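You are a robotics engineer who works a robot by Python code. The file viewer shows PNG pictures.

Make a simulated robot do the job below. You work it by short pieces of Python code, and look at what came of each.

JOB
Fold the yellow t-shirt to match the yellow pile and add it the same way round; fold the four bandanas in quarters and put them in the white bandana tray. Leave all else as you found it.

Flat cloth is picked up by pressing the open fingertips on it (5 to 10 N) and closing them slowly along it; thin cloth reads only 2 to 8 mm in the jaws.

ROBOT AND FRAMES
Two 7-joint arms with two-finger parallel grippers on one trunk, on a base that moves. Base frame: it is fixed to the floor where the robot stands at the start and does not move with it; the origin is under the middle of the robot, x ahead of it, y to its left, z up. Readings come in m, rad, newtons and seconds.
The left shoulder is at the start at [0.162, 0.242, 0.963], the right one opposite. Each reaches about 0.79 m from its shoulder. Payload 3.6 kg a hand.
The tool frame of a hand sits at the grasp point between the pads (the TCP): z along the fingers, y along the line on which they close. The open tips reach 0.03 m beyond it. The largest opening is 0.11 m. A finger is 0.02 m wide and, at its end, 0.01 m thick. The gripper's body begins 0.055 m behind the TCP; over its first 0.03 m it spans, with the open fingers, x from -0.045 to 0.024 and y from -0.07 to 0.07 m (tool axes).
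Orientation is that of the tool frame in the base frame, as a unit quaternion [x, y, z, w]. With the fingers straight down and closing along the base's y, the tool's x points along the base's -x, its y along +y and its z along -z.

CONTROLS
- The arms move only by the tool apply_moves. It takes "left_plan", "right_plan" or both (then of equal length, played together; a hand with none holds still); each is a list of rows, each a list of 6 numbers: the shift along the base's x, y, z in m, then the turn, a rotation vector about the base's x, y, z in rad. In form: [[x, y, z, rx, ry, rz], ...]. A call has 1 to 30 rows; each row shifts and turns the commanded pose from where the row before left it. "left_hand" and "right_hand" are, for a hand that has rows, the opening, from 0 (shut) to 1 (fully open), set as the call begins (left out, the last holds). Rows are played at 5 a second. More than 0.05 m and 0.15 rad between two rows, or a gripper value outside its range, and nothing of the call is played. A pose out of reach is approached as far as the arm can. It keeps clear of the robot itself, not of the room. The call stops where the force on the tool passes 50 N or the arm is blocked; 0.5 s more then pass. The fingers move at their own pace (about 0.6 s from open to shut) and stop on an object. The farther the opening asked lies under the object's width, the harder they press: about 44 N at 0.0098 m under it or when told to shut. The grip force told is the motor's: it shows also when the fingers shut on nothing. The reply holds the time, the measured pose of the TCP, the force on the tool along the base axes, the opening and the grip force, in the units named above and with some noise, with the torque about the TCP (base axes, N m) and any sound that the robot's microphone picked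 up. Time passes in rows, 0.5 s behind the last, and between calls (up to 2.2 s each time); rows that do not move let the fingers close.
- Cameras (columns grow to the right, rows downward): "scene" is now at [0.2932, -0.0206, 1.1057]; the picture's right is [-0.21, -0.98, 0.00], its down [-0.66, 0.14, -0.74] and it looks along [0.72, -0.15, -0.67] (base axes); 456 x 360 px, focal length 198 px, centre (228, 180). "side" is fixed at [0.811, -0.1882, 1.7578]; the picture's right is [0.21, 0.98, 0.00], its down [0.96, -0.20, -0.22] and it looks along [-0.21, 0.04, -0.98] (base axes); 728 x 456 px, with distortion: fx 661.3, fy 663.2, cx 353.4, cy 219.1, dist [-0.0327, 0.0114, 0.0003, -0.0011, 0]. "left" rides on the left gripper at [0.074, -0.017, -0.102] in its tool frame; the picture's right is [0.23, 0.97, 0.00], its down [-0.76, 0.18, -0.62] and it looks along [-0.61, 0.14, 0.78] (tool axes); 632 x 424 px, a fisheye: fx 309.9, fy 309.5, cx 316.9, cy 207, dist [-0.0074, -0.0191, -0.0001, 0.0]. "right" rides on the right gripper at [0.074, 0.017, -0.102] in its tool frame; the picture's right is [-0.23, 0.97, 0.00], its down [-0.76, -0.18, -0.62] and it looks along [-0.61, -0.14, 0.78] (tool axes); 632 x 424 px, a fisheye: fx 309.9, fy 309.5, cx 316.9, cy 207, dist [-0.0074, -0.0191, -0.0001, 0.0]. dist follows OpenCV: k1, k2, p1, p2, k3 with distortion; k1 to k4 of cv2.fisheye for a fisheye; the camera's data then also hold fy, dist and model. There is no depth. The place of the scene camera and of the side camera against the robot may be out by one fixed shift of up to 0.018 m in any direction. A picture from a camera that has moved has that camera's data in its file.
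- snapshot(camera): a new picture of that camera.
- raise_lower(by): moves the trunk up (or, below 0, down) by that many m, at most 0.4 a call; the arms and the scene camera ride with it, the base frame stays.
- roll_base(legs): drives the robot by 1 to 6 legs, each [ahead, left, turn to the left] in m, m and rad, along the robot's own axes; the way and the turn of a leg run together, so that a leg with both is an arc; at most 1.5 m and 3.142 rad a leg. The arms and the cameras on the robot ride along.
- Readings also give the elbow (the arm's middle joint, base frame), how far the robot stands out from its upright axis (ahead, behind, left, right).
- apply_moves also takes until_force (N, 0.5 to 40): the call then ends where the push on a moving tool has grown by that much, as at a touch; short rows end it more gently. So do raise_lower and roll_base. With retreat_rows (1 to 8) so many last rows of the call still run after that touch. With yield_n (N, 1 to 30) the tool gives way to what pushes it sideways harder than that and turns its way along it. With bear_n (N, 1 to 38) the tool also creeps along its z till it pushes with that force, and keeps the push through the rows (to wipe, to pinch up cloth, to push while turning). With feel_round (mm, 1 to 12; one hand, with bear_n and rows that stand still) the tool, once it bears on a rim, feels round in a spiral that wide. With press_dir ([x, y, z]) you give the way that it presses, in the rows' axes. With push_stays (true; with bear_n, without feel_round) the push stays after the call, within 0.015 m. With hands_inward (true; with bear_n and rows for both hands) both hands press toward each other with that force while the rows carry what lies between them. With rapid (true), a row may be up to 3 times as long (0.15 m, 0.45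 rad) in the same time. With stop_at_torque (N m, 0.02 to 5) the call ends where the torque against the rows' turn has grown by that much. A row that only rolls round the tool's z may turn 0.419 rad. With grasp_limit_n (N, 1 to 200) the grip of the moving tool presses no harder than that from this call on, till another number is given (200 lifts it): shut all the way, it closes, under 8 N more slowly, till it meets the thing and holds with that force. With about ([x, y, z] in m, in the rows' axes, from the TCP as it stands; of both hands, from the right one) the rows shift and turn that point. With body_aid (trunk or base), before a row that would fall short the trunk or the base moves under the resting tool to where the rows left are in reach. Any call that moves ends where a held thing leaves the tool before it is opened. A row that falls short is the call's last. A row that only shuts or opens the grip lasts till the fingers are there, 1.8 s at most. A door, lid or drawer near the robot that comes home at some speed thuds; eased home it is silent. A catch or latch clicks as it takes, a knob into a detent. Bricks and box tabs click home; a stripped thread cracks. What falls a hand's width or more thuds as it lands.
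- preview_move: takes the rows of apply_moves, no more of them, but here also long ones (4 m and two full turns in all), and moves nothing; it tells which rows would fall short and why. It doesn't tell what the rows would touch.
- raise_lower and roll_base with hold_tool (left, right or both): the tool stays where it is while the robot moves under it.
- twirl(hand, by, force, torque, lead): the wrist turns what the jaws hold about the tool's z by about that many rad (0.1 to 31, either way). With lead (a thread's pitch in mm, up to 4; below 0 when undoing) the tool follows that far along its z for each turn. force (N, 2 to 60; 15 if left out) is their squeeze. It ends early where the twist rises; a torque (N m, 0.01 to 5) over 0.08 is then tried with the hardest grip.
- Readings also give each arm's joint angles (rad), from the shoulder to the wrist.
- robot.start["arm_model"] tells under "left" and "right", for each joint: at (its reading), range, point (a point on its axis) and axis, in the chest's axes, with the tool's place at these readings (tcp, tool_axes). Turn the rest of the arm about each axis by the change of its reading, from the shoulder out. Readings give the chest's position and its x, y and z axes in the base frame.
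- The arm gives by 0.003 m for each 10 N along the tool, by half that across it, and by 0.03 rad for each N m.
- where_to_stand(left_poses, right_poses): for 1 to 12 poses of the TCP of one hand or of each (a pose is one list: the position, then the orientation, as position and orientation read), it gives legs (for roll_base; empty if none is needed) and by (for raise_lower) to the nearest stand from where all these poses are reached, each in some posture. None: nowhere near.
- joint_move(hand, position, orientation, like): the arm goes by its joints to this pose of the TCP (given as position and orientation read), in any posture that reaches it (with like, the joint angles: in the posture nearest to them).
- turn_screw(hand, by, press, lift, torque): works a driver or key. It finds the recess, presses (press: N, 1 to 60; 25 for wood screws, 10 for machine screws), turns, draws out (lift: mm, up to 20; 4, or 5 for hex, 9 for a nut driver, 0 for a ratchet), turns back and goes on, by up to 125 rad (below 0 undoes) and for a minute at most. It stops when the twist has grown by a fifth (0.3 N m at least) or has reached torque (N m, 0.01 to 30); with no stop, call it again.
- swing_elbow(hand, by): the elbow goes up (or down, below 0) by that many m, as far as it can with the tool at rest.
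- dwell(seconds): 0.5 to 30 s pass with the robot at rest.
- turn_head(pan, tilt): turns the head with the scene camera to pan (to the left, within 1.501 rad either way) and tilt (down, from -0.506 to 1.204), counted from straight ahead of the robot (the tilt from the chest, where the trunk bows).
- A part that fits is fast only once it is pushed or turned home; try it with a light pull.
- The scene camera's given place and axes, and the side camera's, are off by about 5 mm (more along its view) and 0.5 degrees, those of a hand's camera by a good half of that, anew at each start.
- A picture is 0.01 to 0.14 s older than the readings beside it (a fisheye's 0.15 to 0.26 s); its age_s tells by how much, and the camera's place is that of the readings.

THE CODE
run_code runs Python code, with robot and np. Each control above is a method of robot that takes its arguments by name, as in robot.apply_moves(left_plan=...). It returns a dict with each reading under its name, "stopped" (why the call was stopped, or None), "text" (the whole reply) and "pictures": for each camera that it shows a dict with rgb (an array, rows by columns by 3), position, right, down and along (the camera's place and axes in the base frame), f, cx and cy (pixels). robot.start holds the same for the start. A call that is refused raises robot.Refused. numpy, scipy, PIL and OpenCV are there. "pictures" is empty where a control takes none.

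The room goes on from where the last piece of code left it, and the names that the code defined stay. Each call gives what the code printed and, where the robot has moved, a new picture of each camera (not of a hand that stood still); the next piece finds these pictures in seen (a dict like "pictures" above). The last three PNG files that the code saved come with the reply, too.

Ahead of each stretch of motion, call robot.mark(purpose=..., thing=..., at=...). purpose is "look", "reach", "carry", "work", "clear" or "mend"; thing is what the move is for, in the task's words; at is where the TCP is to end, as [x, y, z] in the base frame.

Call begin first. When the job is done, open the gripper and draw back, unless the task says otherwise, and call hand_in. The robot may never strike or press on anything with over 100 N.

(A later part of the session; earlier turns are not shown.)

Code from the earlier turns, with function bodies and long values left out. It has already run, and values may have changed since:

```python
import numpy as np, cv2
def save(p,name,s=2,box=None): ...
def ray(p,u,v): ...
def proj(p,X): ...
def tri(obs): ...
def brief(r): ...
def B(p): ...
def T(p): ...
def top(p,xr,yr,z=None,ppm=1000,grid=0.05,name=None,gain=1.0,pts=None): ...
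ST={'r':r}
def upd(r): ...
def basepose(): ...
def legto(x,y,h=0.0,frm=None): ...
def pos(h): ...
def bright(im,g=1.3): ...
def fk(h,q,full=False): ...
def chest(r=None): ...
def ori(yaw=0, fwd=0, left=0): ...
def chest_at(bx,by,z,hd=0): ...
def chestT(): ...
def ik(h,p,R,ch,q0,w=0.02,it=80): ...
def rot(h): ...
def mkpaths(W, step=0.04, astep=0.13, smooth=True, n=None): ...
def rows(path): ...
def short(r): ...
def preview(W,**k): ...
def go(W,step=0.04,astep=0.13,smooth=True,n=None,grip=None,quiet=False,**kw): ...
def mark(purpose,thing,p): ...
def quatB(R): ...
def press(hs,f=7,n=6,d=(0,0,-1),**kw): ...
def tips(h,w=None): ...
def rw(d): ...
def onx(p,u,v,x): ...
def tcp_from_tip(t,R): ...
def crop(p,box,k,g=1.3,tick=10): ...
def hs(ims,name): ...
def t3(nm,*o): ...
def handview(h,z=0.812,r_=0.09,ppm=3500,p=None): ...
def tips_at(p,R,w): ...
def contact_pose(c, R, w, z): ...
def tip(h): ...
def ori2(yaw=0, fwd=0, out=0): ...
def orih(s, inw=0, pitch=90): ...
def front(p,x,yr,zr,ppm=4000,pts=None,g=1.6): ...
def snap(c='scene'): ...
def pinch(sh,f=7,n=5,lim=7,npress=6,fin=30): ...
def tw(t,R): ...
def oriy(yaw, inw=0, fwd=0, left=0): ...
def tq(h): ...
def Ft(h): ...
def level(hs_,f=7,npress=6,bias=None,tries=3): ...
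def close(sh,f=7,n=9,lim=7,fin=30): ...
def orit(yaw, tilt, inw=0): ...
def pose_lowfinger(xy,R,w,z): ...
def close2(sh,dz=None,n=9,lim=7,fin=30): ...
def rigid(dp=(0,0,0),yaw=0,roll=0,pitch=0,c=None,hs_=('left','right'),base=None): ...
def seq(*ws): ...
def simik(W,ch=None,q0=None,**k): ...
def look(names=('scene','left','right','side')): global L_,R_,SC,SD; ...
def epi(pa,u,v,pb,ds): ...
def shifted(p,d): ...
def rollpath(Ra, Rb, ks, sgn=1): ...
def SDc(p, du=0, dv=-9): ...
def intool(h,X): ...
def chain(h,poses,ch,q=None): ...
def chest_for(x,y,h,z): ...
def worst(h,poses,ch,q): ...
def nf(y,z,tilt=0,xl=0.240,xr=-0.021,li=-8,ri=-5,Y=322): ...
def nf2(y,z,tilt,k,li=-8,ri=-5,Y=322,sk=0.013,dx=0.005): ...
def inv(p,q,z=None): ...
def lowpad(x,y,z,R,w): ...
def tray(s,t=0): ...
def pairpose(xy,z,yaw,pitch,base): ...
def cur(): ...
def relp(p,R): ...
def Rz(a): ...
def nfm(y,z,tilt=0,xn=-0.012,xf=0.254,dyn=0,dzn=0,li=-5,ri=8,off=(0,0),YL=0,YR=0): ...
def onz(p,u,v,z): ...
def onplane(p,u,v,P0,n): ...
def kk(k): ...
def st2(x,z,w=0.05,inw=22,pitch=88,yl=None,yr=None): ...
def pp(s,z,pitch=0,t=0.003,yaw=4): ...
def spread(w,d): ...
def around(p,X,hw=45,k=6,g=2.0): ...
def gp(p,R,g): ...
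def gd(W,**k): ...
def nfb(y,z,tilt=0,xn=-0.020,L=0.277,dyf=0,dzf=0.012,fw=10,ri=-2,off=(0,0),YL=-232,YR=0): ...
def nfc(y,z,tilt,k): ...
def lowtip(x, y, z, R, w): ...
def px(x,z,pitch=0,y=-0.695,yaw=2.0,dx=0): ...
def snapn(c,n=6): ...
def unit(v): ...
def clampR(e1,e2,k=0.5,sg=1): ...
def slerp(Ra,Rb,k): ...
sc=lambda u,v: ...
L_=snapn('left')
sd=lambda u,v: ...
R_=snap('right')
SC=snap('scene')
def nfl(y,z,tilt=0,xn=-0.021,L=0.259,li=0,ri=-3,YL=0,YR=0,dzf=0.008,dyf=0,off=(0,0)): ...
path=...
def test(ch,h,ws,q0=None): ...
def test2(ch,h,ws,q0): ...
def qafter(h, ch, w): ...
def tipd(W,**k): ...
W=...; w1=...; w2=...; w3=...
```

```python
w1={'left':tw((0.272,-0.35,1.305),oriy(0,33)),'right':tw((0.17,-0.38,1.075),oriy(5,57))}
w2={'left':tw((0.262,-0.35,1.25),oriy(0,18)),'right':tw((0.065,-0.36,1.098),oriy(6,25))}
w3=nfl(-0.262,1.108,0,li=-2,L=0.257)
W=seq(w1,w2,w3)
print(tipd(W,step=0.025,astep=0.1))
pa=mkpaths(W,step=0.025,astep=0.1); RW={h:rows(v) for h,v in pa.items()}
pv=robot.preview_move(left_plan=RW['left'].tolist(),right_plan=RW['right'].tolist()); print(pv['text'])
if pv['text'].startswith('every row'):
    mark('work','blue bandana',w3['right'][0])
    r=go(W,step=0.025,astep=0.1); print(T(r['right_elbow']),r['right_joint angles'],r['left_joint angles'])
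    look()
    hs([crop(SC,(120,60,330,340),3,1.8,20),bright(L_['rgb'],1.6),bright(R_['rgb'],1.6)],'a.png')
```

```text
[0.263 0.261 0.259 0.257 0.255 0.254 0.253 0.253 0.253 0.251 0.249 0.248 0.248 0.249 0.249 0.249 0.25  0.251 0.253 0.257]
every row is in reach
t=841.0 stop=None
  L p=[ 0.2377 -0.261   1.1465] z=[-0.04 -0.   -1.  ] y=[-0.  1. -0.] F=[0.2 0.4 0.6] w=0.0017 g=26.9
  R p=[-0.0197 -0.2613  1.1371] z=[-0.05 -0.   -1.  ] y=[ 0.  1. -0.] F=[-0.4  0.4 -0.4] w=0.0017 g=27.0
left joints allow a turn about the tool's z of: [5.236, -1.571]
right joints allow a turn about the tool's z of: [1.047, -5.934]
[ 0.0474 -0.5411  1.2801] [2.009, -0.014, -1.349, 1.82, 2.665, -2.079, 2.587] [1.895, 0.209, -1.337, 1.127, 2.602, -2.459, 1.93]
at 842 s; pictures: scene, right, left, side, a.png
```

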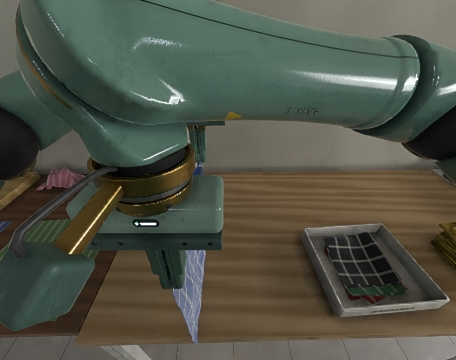

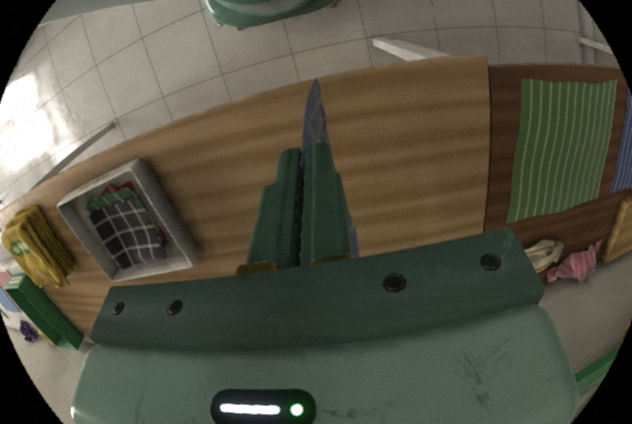

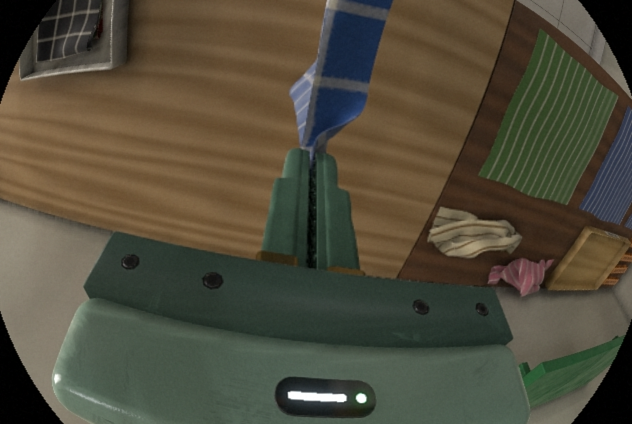

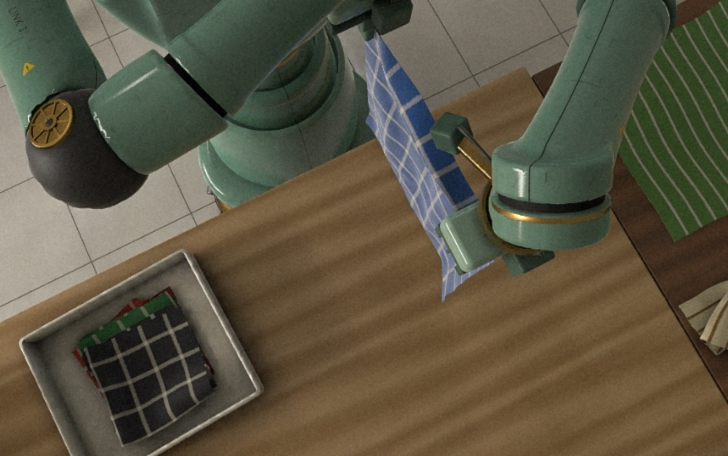

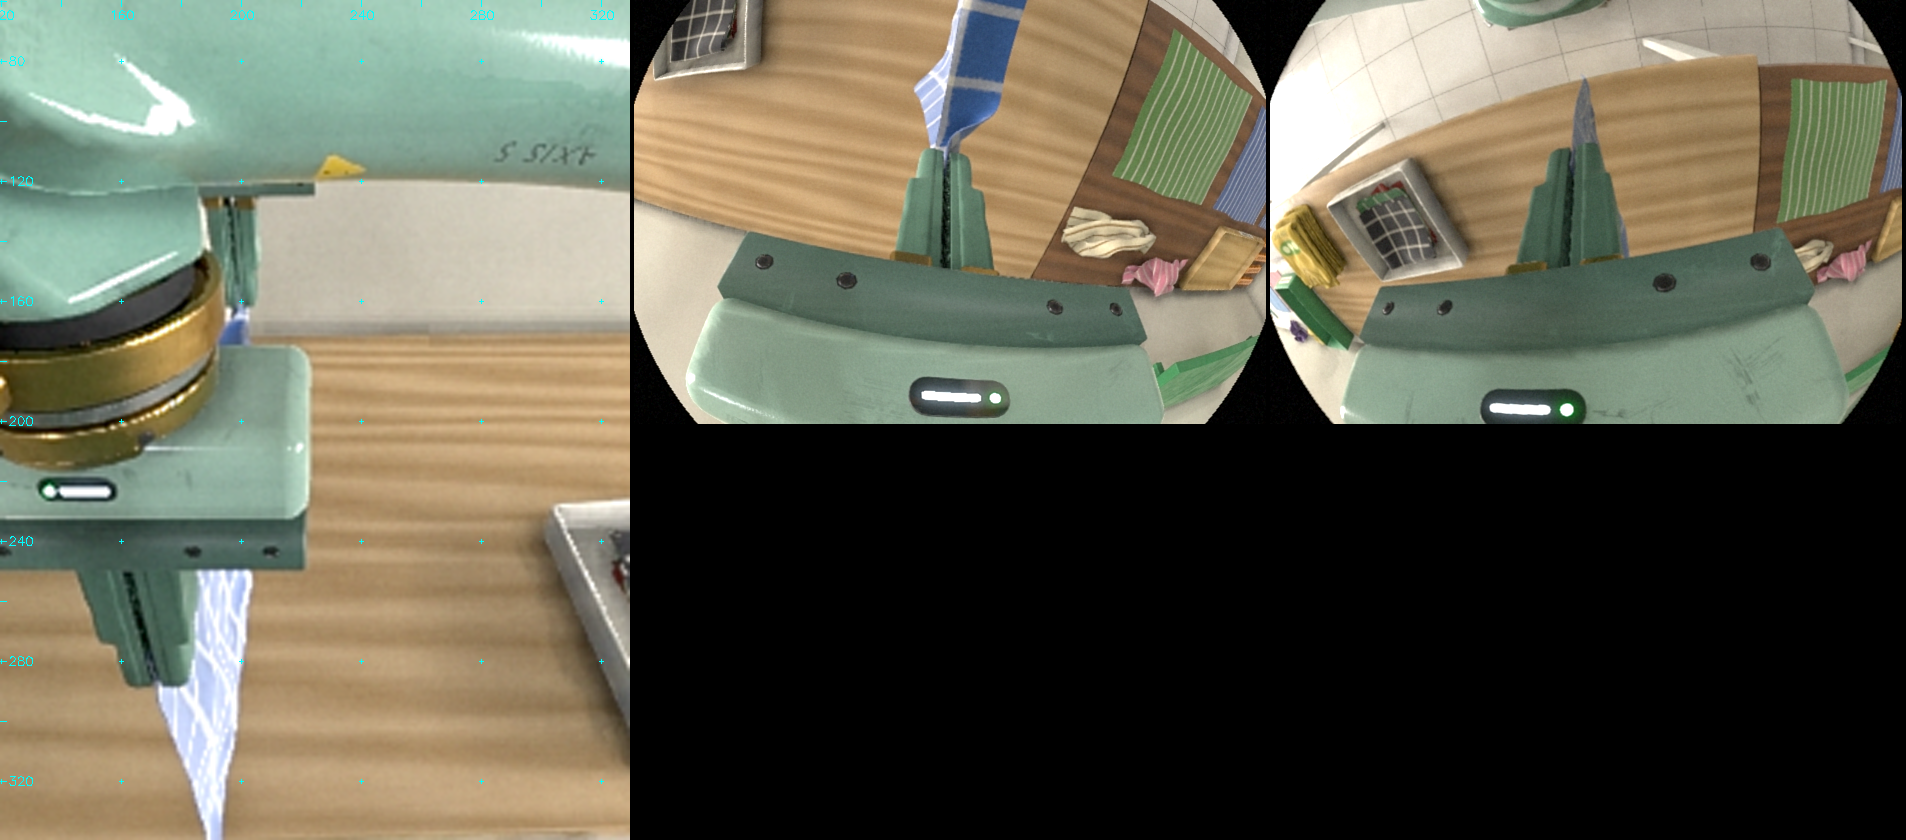

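```python
SC=snapn('scene',3); R_=snapn('right',3); L_=snapn('left',3); SD=snapn('side',3)
hs([crop(SD,(340,20,520,320),3,1.6,20),crop(L_,(270,0,400,170),4,1.6,10),crop(R_,(290,60,350,160),6,2,10)],'a.png')
t3('near bottom',(R_,316.5,78),(SC,196,343)); 
t3('far bottom',(L_,289,92),(SD,442,302))
print(tip('left'),tip('right'))
```

```text
near bottom [-0.0155 -0.2621  0.8676] [0.0024, 0.0024]
far bottom [ 0.2777 -0.285   0.8448] [0.0025, 0.0025]
[ 0.2365 -0.261   1.1165] [-0.0214 -0.2614  1.1071]
at 842 s; pictures: a.png
```

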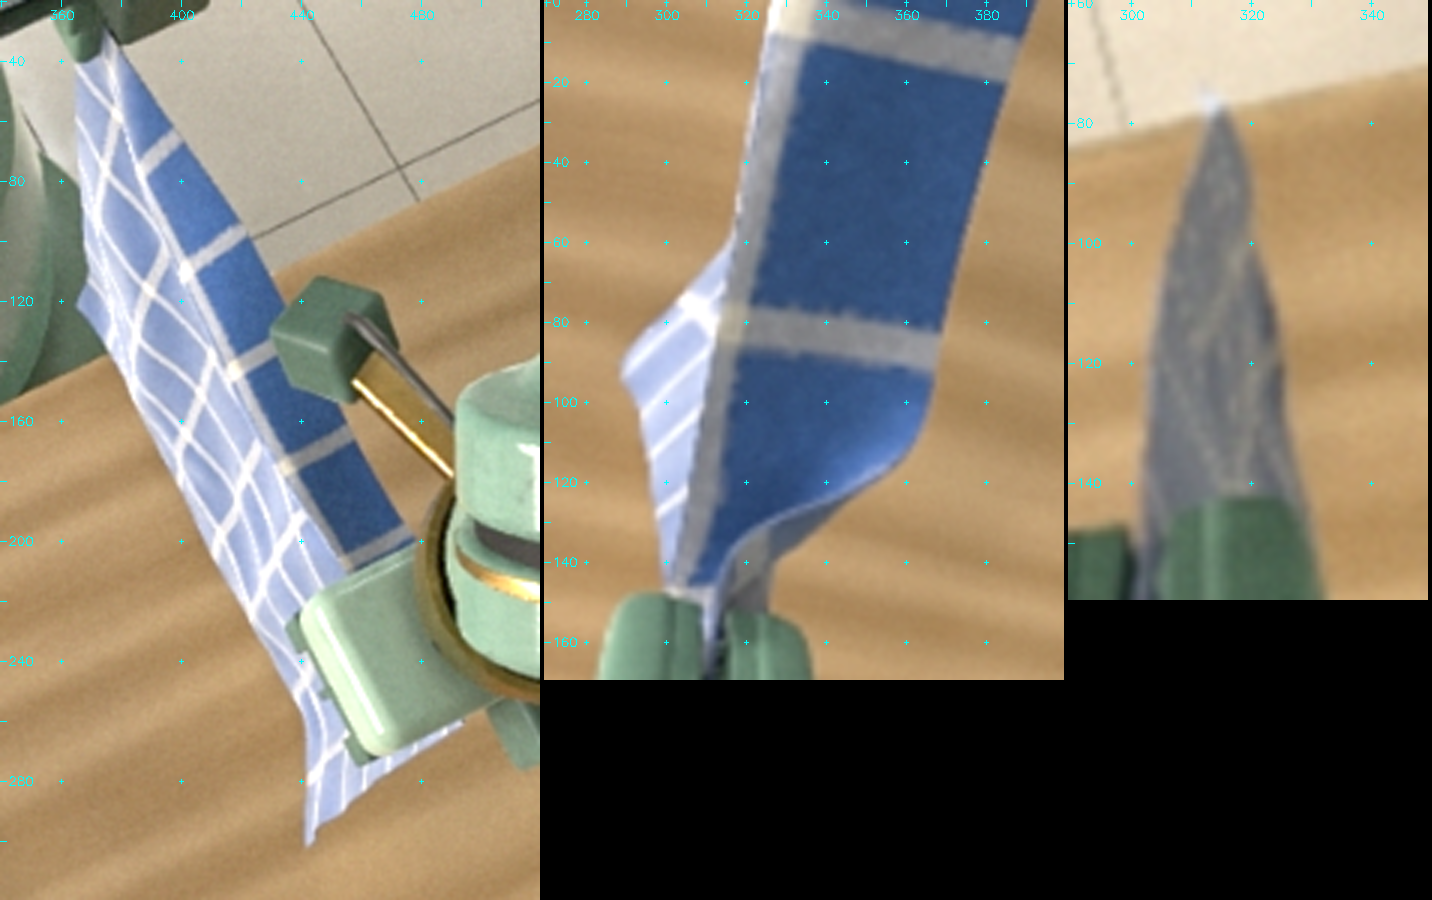

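```python
for z in (0.825,0.835,0.845):
    print(z,'near SD',onz(SD,364.5,121,z).round(3),'R',onz(R_,313,75,z).round(3),'SC',onz(SC,196,344,z).round(3),' far SD',onz(SD,442,302,z).round(3),'L',onz(L_,289,92,z).round(3))
print('edge', onz(SD,400,126,0.803), onz(R_,330,74,0.803), onz(SC,196,343,0.803))
t3('far edge top',(SD,493,260),(L_,325,140))
print(t3('band l',(SD,475,196),(L_,388,14))), t3('ridge',(SD,454,209),(L_,329,3))
```

```text
0.825 near SD [-0.013 -0.258  0.825] R [-0.01  -0.269  0.825] SC [-0.01  -0.257  0.825]  far SD [ 0.276 -0.284  0.825] L [ 0.285 -0.283  0.825]
0.835 near SD [-0.009 -0.26   0.835] R [-0.012 -0.268  0.835] SC [-0.012 -0.258  0.835]  far SD [ 0.276 -0.286  0.835] L [ 0.282 -0.283  0.835]
0.845 near SD [-0.006 -0.262  0.845] R [-0.014 -0.267  0.845] SC [-0.014 -0.259  0.845]  far SD [ 0.276 -0.287  0.845] L [ 0.279 -0.283  0.845]
edge [ 0.0117 -0.2093  0.803 ] [-0.002  -0.2467  0.803 ] [-0.0027 -0.2537  0.803 ]
far edge top [ 0.265  -0.2417  1.0177] [0.0009, 0.0009]
band l [ 0.1423 -0.1488  0.7265] [0.0116, 0.0116]
[ 0.1423 -0.1488  0.7265]
ridge [ 0.1733 -0.257   1.0038] [0.02, 0.02]
at 842 s; pictures: none, as the robot has not moved
```

```python
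kw=dict(L=0.2625,dzf=-0.004)
wA=nfl(-0.262,1.092,0,li=-4,**kw)
lay=[nfl(-0.277,1.072,0,li=-2,**kw),nfl(-0.31,1.05,0,li=0,**kw),nfl(-0.38,0.984,0,li=3,**kw),nfl(-0.46,0.902,0,li=7,**kw)]
ret=[nfl(-0.41,0.912,-10,li=3,**kw),nfl(-0.35,0.888,-20,li=-3,**kw),nfl(-0.312,0.848,-30,li=-8,**kw),nfl(-0.288,0.821,-35,li=-10,**kw)]
preview(seq(wA,*lay,*ret),step=0.02)
mark('work','blue bandana',wA['right'][0])
r=go(seq(wA),step=0.008)
r=upd(robot.dwell(seconds=1.0)); short(r)
SC=snapn('scene',2); R_=snapn('right',2); L_=snapn('left',2); SD=snapn('side',2)
hs([crop(SD,(340,20,520,320),3,1.6,20),crop(L_,(270,0,400,170),4,1.6,10),crop(R_,(290,50,350,160),6,2,10)],'a.png')
```

```text
rows 27 every row is in reach
t=844.4 stop=None
  L p=[ 0.2437 -0.263   1.1182] z=[-0.07  0.   -1.  ] y=[-0.  1.  0.] F=[-0.5  0.3  0.6] w=0.0017 g=26.8
  R p=[-0.0194 -0.2623  1.1225] z=[-0.05 -0.   -1.  ] y=[ 0.  1. -0.] F=[ 0.7  0.1 -0.5] w=0.0017 g=26.0
left joints allow a turn about the tool's z of: [5.236, -1.571]
right joints allow a turn about the tool's z of: [1.047, -6.109]
t=845.5 stop=None
  L p=[ 0.2437 -0.263   1.1182] z=[-0.07  0.   -1.  ] y=[-0.  1.  0.] F=[-0.7  0.3  0.7] w=0.0017 g=26.4
  R p=[-0.0194 -0.2623  1.1228] z=[-0.05 -0.   -1.  ] y=[ 0.  1. -0.] F=[ 0.5  0.1 -0.6] w=0.0017 g=26.2
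at 846 s; pictures: scene, right, left, side, a.png
```

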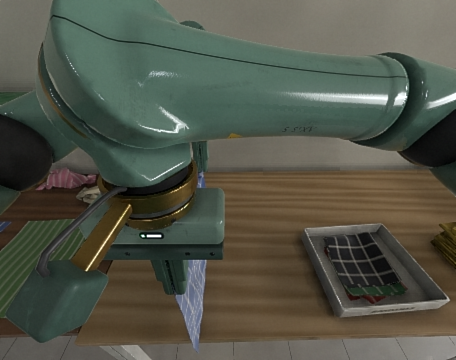

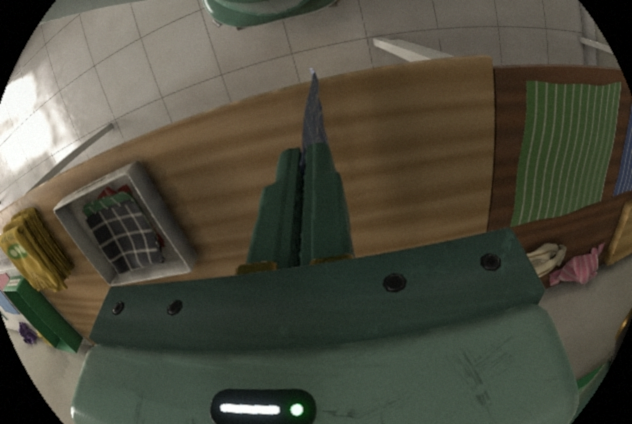

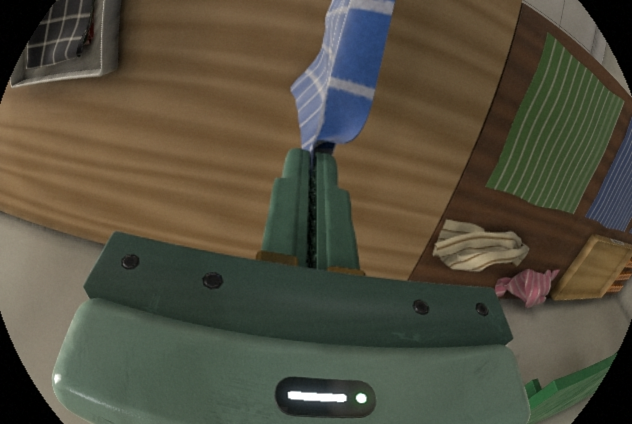

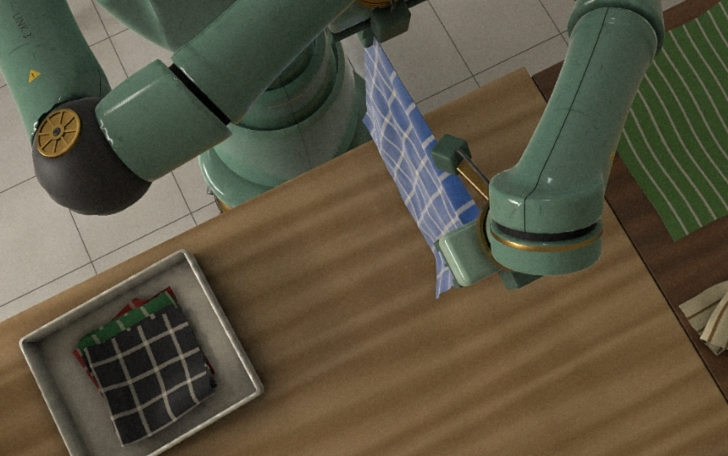

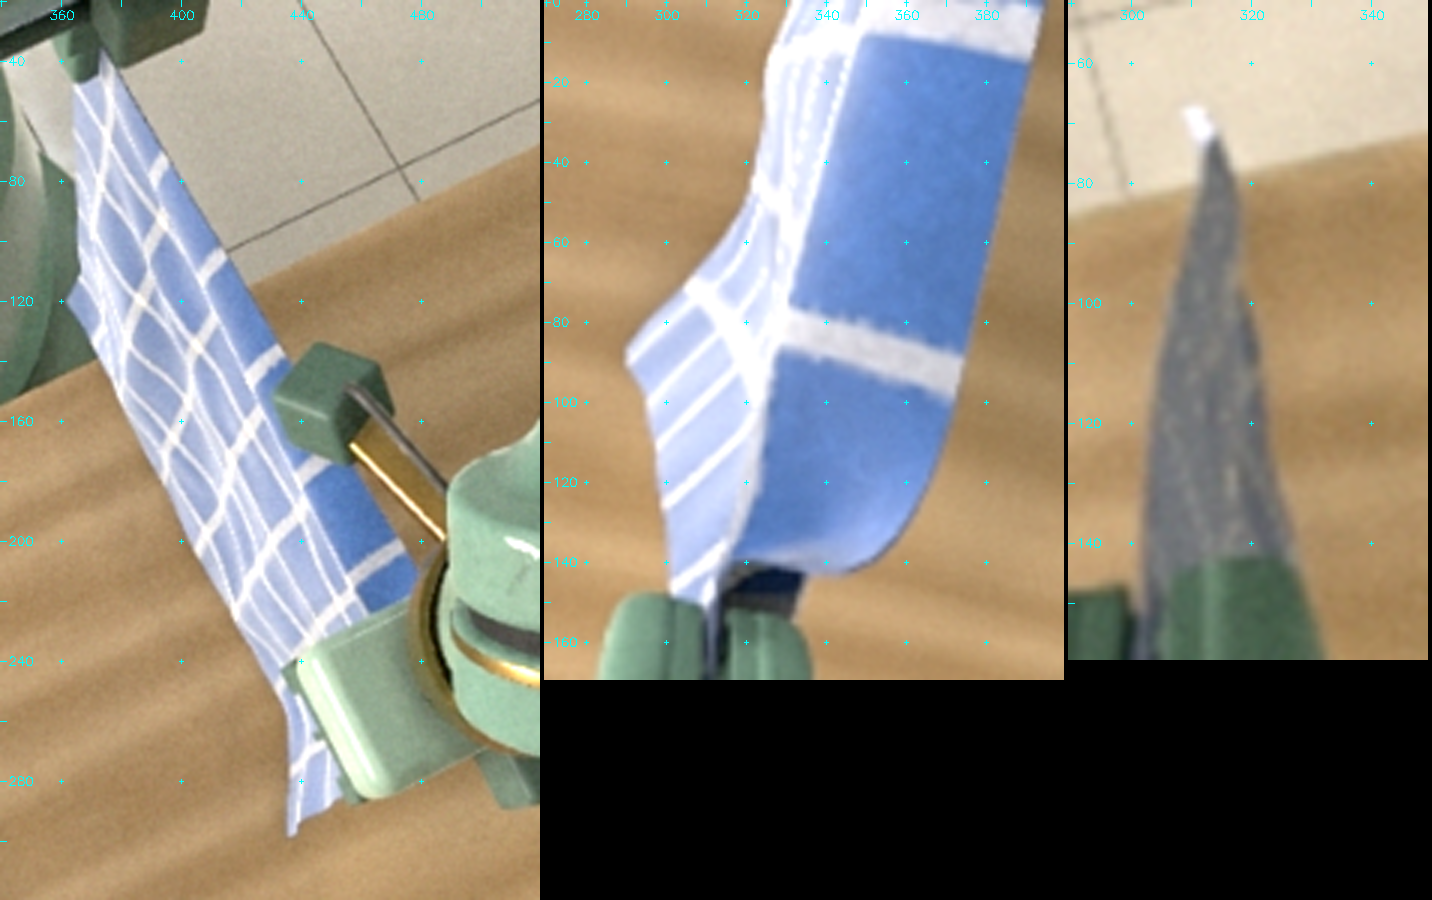

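```python
t3('far bottom',(L_,290,89),(SD,436.5,298))
for z in (0.815,0.825):
    print(z,'near SD',onz(SD,361.5,119,z).round(3),'R',onz(R_,309,67,z).round(3),'SC',onz(SC,196,351,z).round(3),' far SD',onz(SD,436.5,298,z).round(3),'L',onz(L_,290,89,z).round(3))
```

```text
far bottom [ 0.2686 -0.2857  0.8208] [0.0021, 0.0021]
0.815 near SD [-0.021 -0.259  0.815] R [-0.022 -0.272  0.815] SC [-0.019 -0.257  0.815]  far SD [ 0.267 -0.287  0.815] L [ 0.271 -0.284  0.815]
0.825 near SD [-0.018 -0.261  0.825] R [-0.023 -0.271  0.825] SC [-0.021 -0.258  0.825]  far SD [ 0.268 -0.288  0.825] L [ 0.269 -0.284  0.825]
at 846 s; pictures: none, as the robot has not moved
```

```python
kw=dict(L=0.261,dzf=-0.009)
lay=[nfl(-0.275,1.075,0,li=-3,xn=-0.027,**kw),nfl(-0.31,1.052,0,li=-1,xn=-0.027,**kw),nfl(-0.38,0.986,0,li=3,xn=-0.027,**kw),nfl(-0.46,0.904,0,li=6,xn=-0.027,**kw)]
W=seq(*lay); preview(W,step=0.014)
mark('work','blue bandana',lay[-1]['right'][0])
r=go(W,step=0.014)
SC=snapn('scene',2); R_=snapn('right',2); L_=snapn('left',2); SD=snapn('side',2)
hs([top(SD,(-0.1,0.35),(-0.55,-0.15),z=0.805,ppm=1400,gain=1.6),top(SC,(-0.1,0.35),(-0.55,-0.15),z=0.805,ppm=1400,gain=1.6)],'a.png')
hs([top(L_,(-0.1,0.35),(-0.55,-0.15),z=0.805,ppm=1400,gain=1.6),top(R_,(-0.1,0.35),(-0.55,-0.15),z=0.805,ppm=1400,gain=1.6)],'b.png')
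```

```text
rows 20 every row is in reach
t=850.1 stop=None
  L p=[ 0.231  -0.4588  0.9257] z=[ 0.1   0.   -0.99] y=[-0.  1.  0.] F=[-0.5  0.7  0.4] w=0.0017 g=26.8
  R p=[-0.026  -0.4606  0.9337] z=[-0.05 -0.   -1.  ] y=[-0.  1. -0.] F=[ 0.   0.4 -0.4] w=0.0017 g=26.6
left joints allow a turn about the tool's z of: [4.538, -1.396]
right joints allow a turn about the tool's z of: [0.698, -5.76]
at 851 s; pictures: scene, right, left, side, a.png, b.png
```

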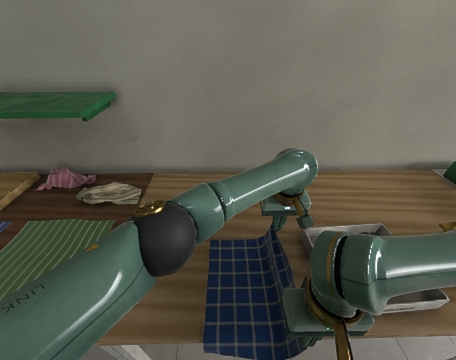

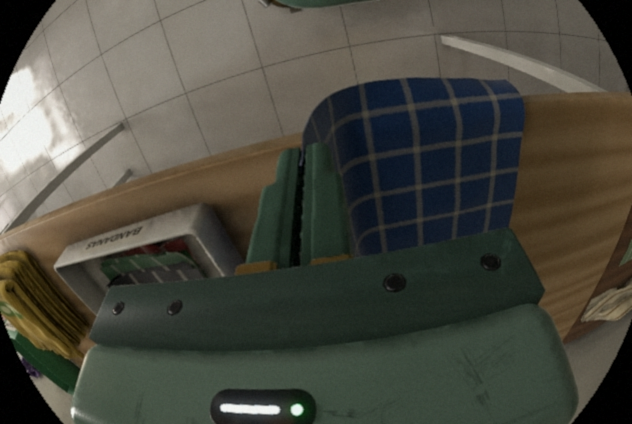

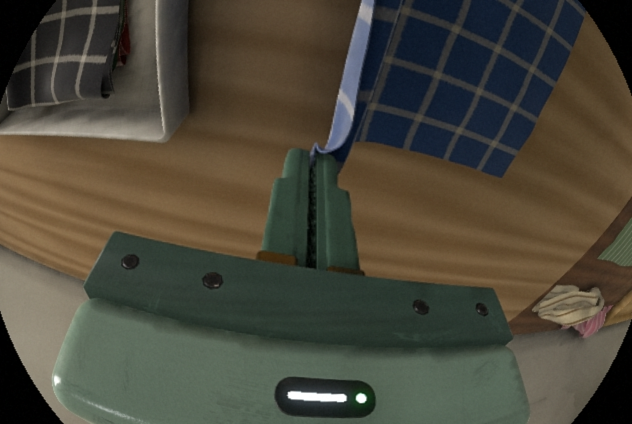

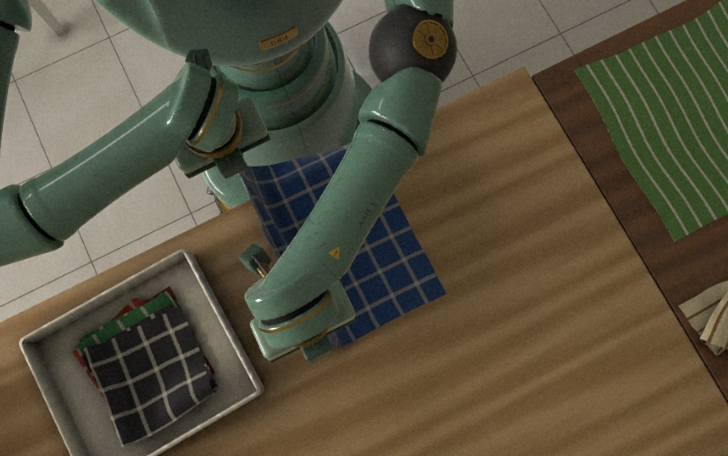

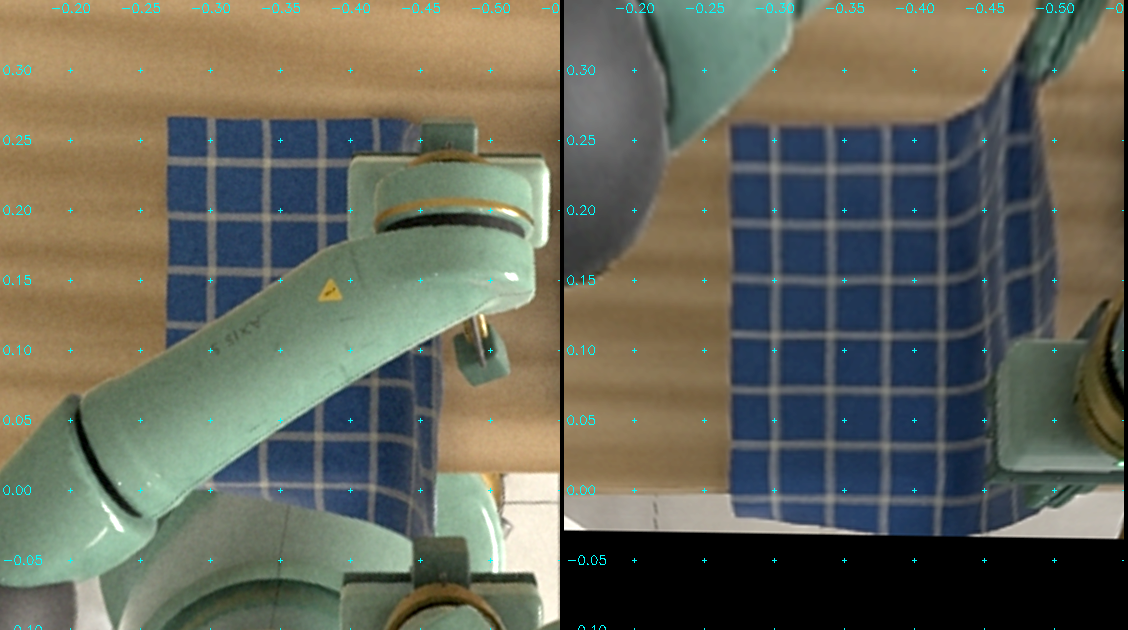

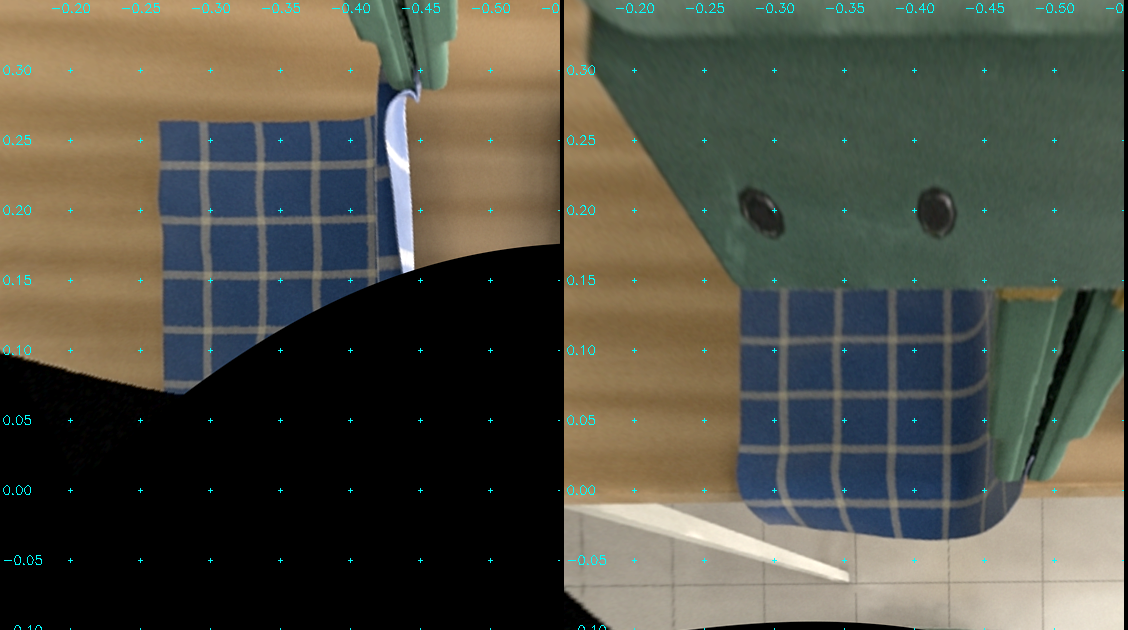

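```python
ret=[nfl(-0.412,0.913,-10,li=3,xn=-0.024,L=0.261,dzf=-0.006),nfl(-0.355,0.888,-20,li=-3,xn=-0.022,L=0.261,dzf=-0.003),nfl(-0.318,0.848,-30,li=-8,xn=-0.021,L=0.262,dzf=0),nfl(-0.295,0.8215,-35,li=-10,xn=-0.021,L=0.262,dzf=0.001,dyf=0.002)]
W=seq(*ret); preview(W,step=0.014)
mark('work','blue bandana',ret[-1]['right'][0])
r=go(W,step=0.014)
SC=snapn('scene',2); R_=snapn('right',2); L_=snapn('left',2); SD=snapn('side',2)
hs([top(SD,(-0.1,0.35),(-0.55,-0.15),z=0.807,ppm=1400,gain=1.6),top(SC,(-0.1,0.35),(-0.55,-0.15),z=0.807,ppm=1400,gain=1.6)],'a.png')
hs([bright(L_['rgb'],1.7),bright(R_['rgb'],1.7)],'b.png')
```

```text
rows 16 right hand would fall short: row 5, 6, 7, 8, 9, 10, 11, 12, 13, 14, 15, 16 (row 5: the arm would meet the robot's body; short by 0.004 m and 0.017 rad; another posture of the arm reaches the last pose; with body_aid the robot looks for a place from which the rows are in reach)
t=852.1 stop=None
  L p=[ 0.2364 -0.3949  0.9348] z=[ 0.03 -0.21 -0.98] y=[ 0.01  0.98 -0.21] F=[-0.2  0.4  0.4] w=0.0017 g=26.3
  R p=[-0.0221 -0.3974  0.9417] z=[-0.05 -0.2  -0.98] y=[-0.    0.98 -0.2 ] F=[ 0.1  0.2 -0.3] w=0.0017 g=26.6
right hand out of reach, approached as far as the arm can: row 5 (row 5: the arm would meet the robot's body; short by 0.004 m and 0.017 rad)
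left joints allow a turn about the tool's z of: [4.538, -1.396]
right joints allow a turn about the tool's z of: [1.745, -6.109]
  ! left off target by 0.1489
  ! right off target by 0.1532
at 853 s; pictures: scene, right, left, side, a.png, b.png
```

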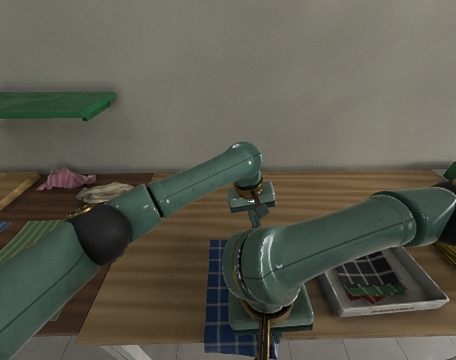

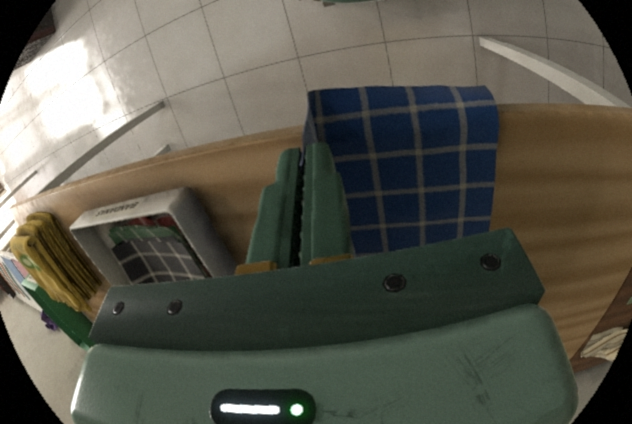

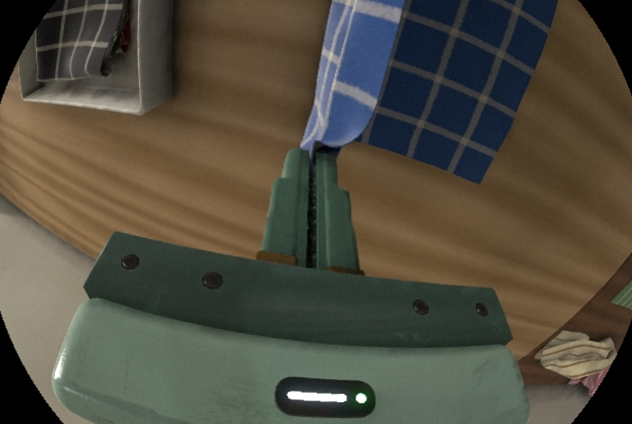

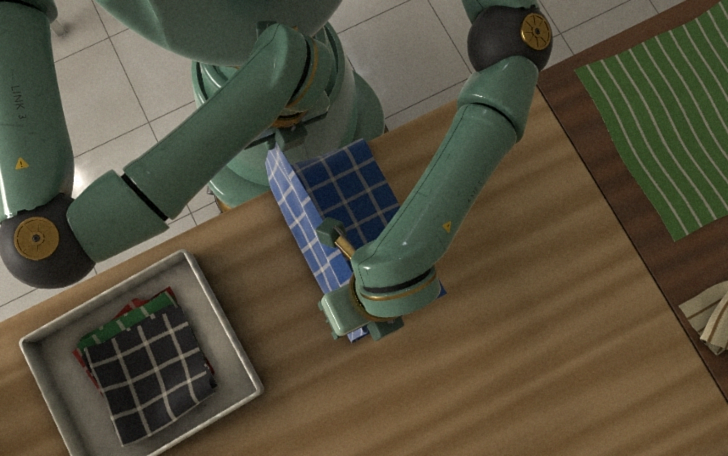

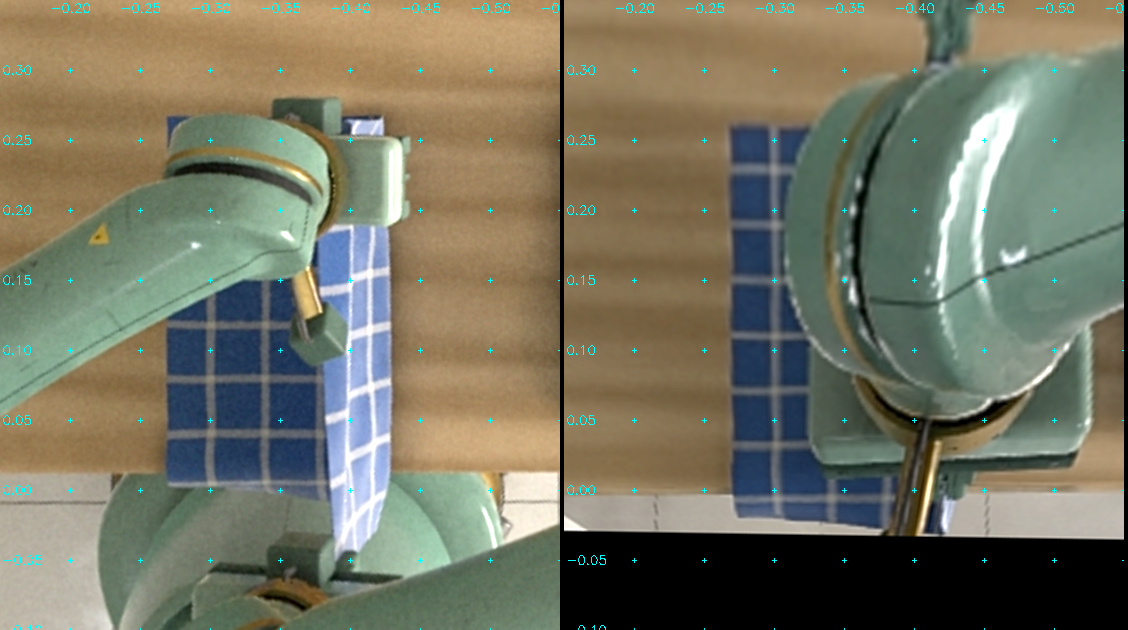

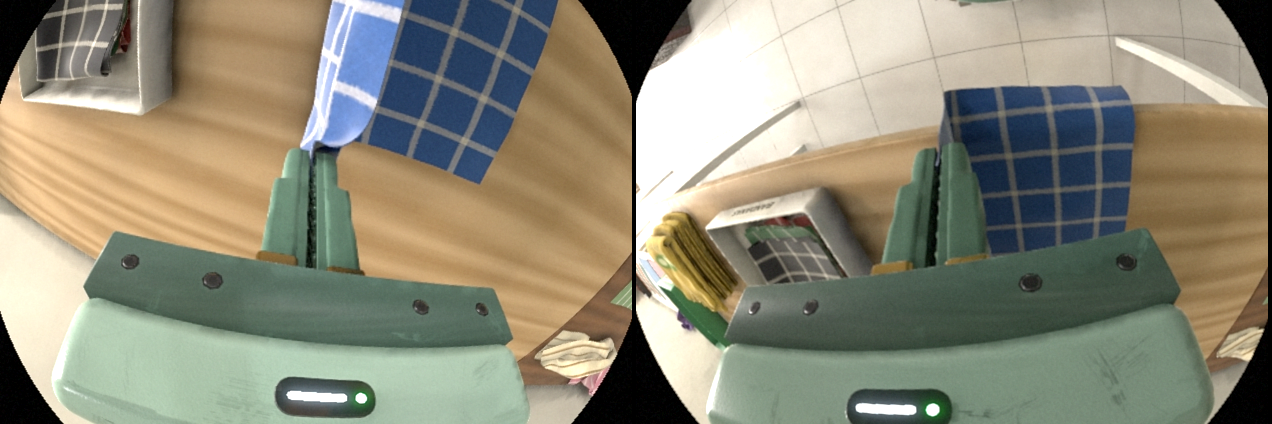

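```python
r=ST['r']; print(r['right_joint angles'],T(r['right_elbow']),chestT()[0],r['left_joint angles'])
def mkret(ri=-3,YR=0,tl=(-20,-30,-35),trs=None):
    out=[]
    for (y,z,li,dzf,dyf,L),t,tr_,k in zip([(-0.355,0.888,-3,-0.003,0,0.261),(-0.318,0.848,-8,0,0,0.262),(-0.295,0.8215,-10,0.001,0.002,0.262)],tl,trs or tl,(0.7,1,1)):
        w=nfl(y,z,t,li=li,xn=-0.021,L=L,dzf=dzf,dyf=dyf)
        w['right']=tw((-0.021,y,z),oriy(YR*k,-3+(ri+3)*k,0,tr_)); out.append(w)
    return out
for ri,YR,trs in [(-3,0,None),(-12,0,None),(-3,15,None),(-3,-15,None),(-3,0,(-15,-20,-25)),(-10,0,(-15,-20,-25)),(5,0,None)]:
    print(ri,YR,trs,end=' '); preview(seq(*mkret(ri,YR,trs=trs)),step=0.014)
```

```text
[1.583, 0.309, -1.663, 2.215, 2.231, -2.122, 2.637] [ 0.0513 -0.6416  1.1421] [-0.2647 -0.3275  1.1881] [1.4, -0.023, -1.234, 1.061, 1.78, -1.819, 1.588]
-3 0 None rows 12 right hand would fall short: row 1, 2, 3, 4, 5, 6, 7, 8, 9, 10, 11, 12 (row 1: the arm would meet the robot's body; short by 0.013 m and 0.035 rad; another posture of the arm reaches the last pose; with body_aid the robot looks for a place from which the rows are in reach)
-12 0 None rows 12 every row is in reach
-3 15 None rows 12 right hand would fall short: row 1, 2, 3, 4, 5, 6, 7, 8, 9, 10, 11, 12 (row 1: the arm would meet the robot's body; short by 0.014 m and 0.052 rad; another posture of the arm reaches the last pose; with body_aid the robot looks for a place from which the rows are in reach)
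-3 -15 None rows 12 right hand would fall short: row 1, 2, 3, 4, 5, 6, 7, 8, 9, 10, 11, 12 (row 1: the arm would meet the robot's body; short by 0.013 m and 0.052 rad; another posture of the arm reaches the last pose; with body_aid the robot looks for a place from which the rows are in reach)
-3 0 (-15, -20, -25) rows 11 right hand would fall short: row 1, 2, 3, 4, 5, 6, 7, 8, 9, 10, 11 (row 1: the arm would meet the robot's body; short by 0.015 m and 0.017 rad; another posture of the arm reaches the last pose; with body_aid the robot looks for a place from which the rows are in reach)
-10 0 (-15, -20, -25) rows 11 every row is in reach
5 0 None rows 12 right hand would fall short: row 1, 2, 3, 4, 5, 6, 7, 8, 9, 10, 11, 12 (row 1: the arm would meet the robot's body; short by 0.013 m and 0.035 rad; another posture of the arm reaches the last pose; with body_aid the robot looks for a place from which the rows are in reach)
at 853 s; pictures: scene, side
```

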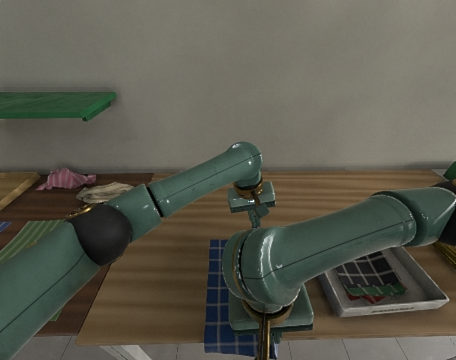

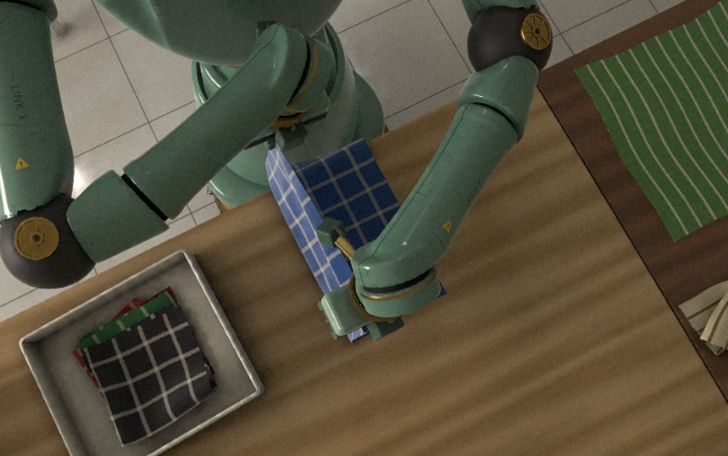

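```python
def gosafe(W,**k):
    kk={a:k[a] for a in ('step','astep','smooth','n') if a in k}
    pa=mkpaths(W,**kk); n=len(next(iter(pa.values()))[0])-1
    idx=np.unique(np.linspace(0,n,min(n,30)+1).round().astype(int))
    t=robot.preview_move(**{h+'_plan':rows((p[idx],R[idx])).tolist() for h,(p,R) in pa.items()})['text']
    if not t.startswith('every row'): print('NOT PLAYED:',t); return None
    return go(W,**k)
ret=mkret(-11); W=seq(*ret)
mark('work','blue bandana',ret[-1]['right'][0])
r=gosafe(W,step=0.014)
SC=snapn('scene',2); R_=snapn('right',2); L_=snapn('left',2); SD=snapn('side',2)
hs([top(SD,(-0.1,0.35),(-0.55,-0.15),z=0.807,ppm=1400,gain=1.6),top(SC,(-0.1,0.35),(-0.55,-0.15),z=0.807,ppm=1400,gain=1.6)],'a.png')
hs([bright(L_['rgb'],1.7),bright(R_['rgb'],1.7)],'b.png')
```

```text
t=855.5 stop=None
  L p=[ 0.246  -0.2758  0.8465] z=[-0.17 -0.57 -0.81] y=[ 0.    0.82 -0.58] F=[-1.   0.6  1.2] w=0.0017 g=26.6
  R p=[-0.0153 -0.2778  0.8455] z=[-0.19 -0.56 -0.81] y=[ 0.    0.82 -0.57] F=[ 0.6 -0.1 -0.3] w=0.0017 g=26.3
left joints allow a turn about the tool's z of: [4.014, -2.094]
right joints allow a turn about the tool's z of: [0.524, -5.934]
at 856 s; pictures: scene, right, left, side, a.png, b.png
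```

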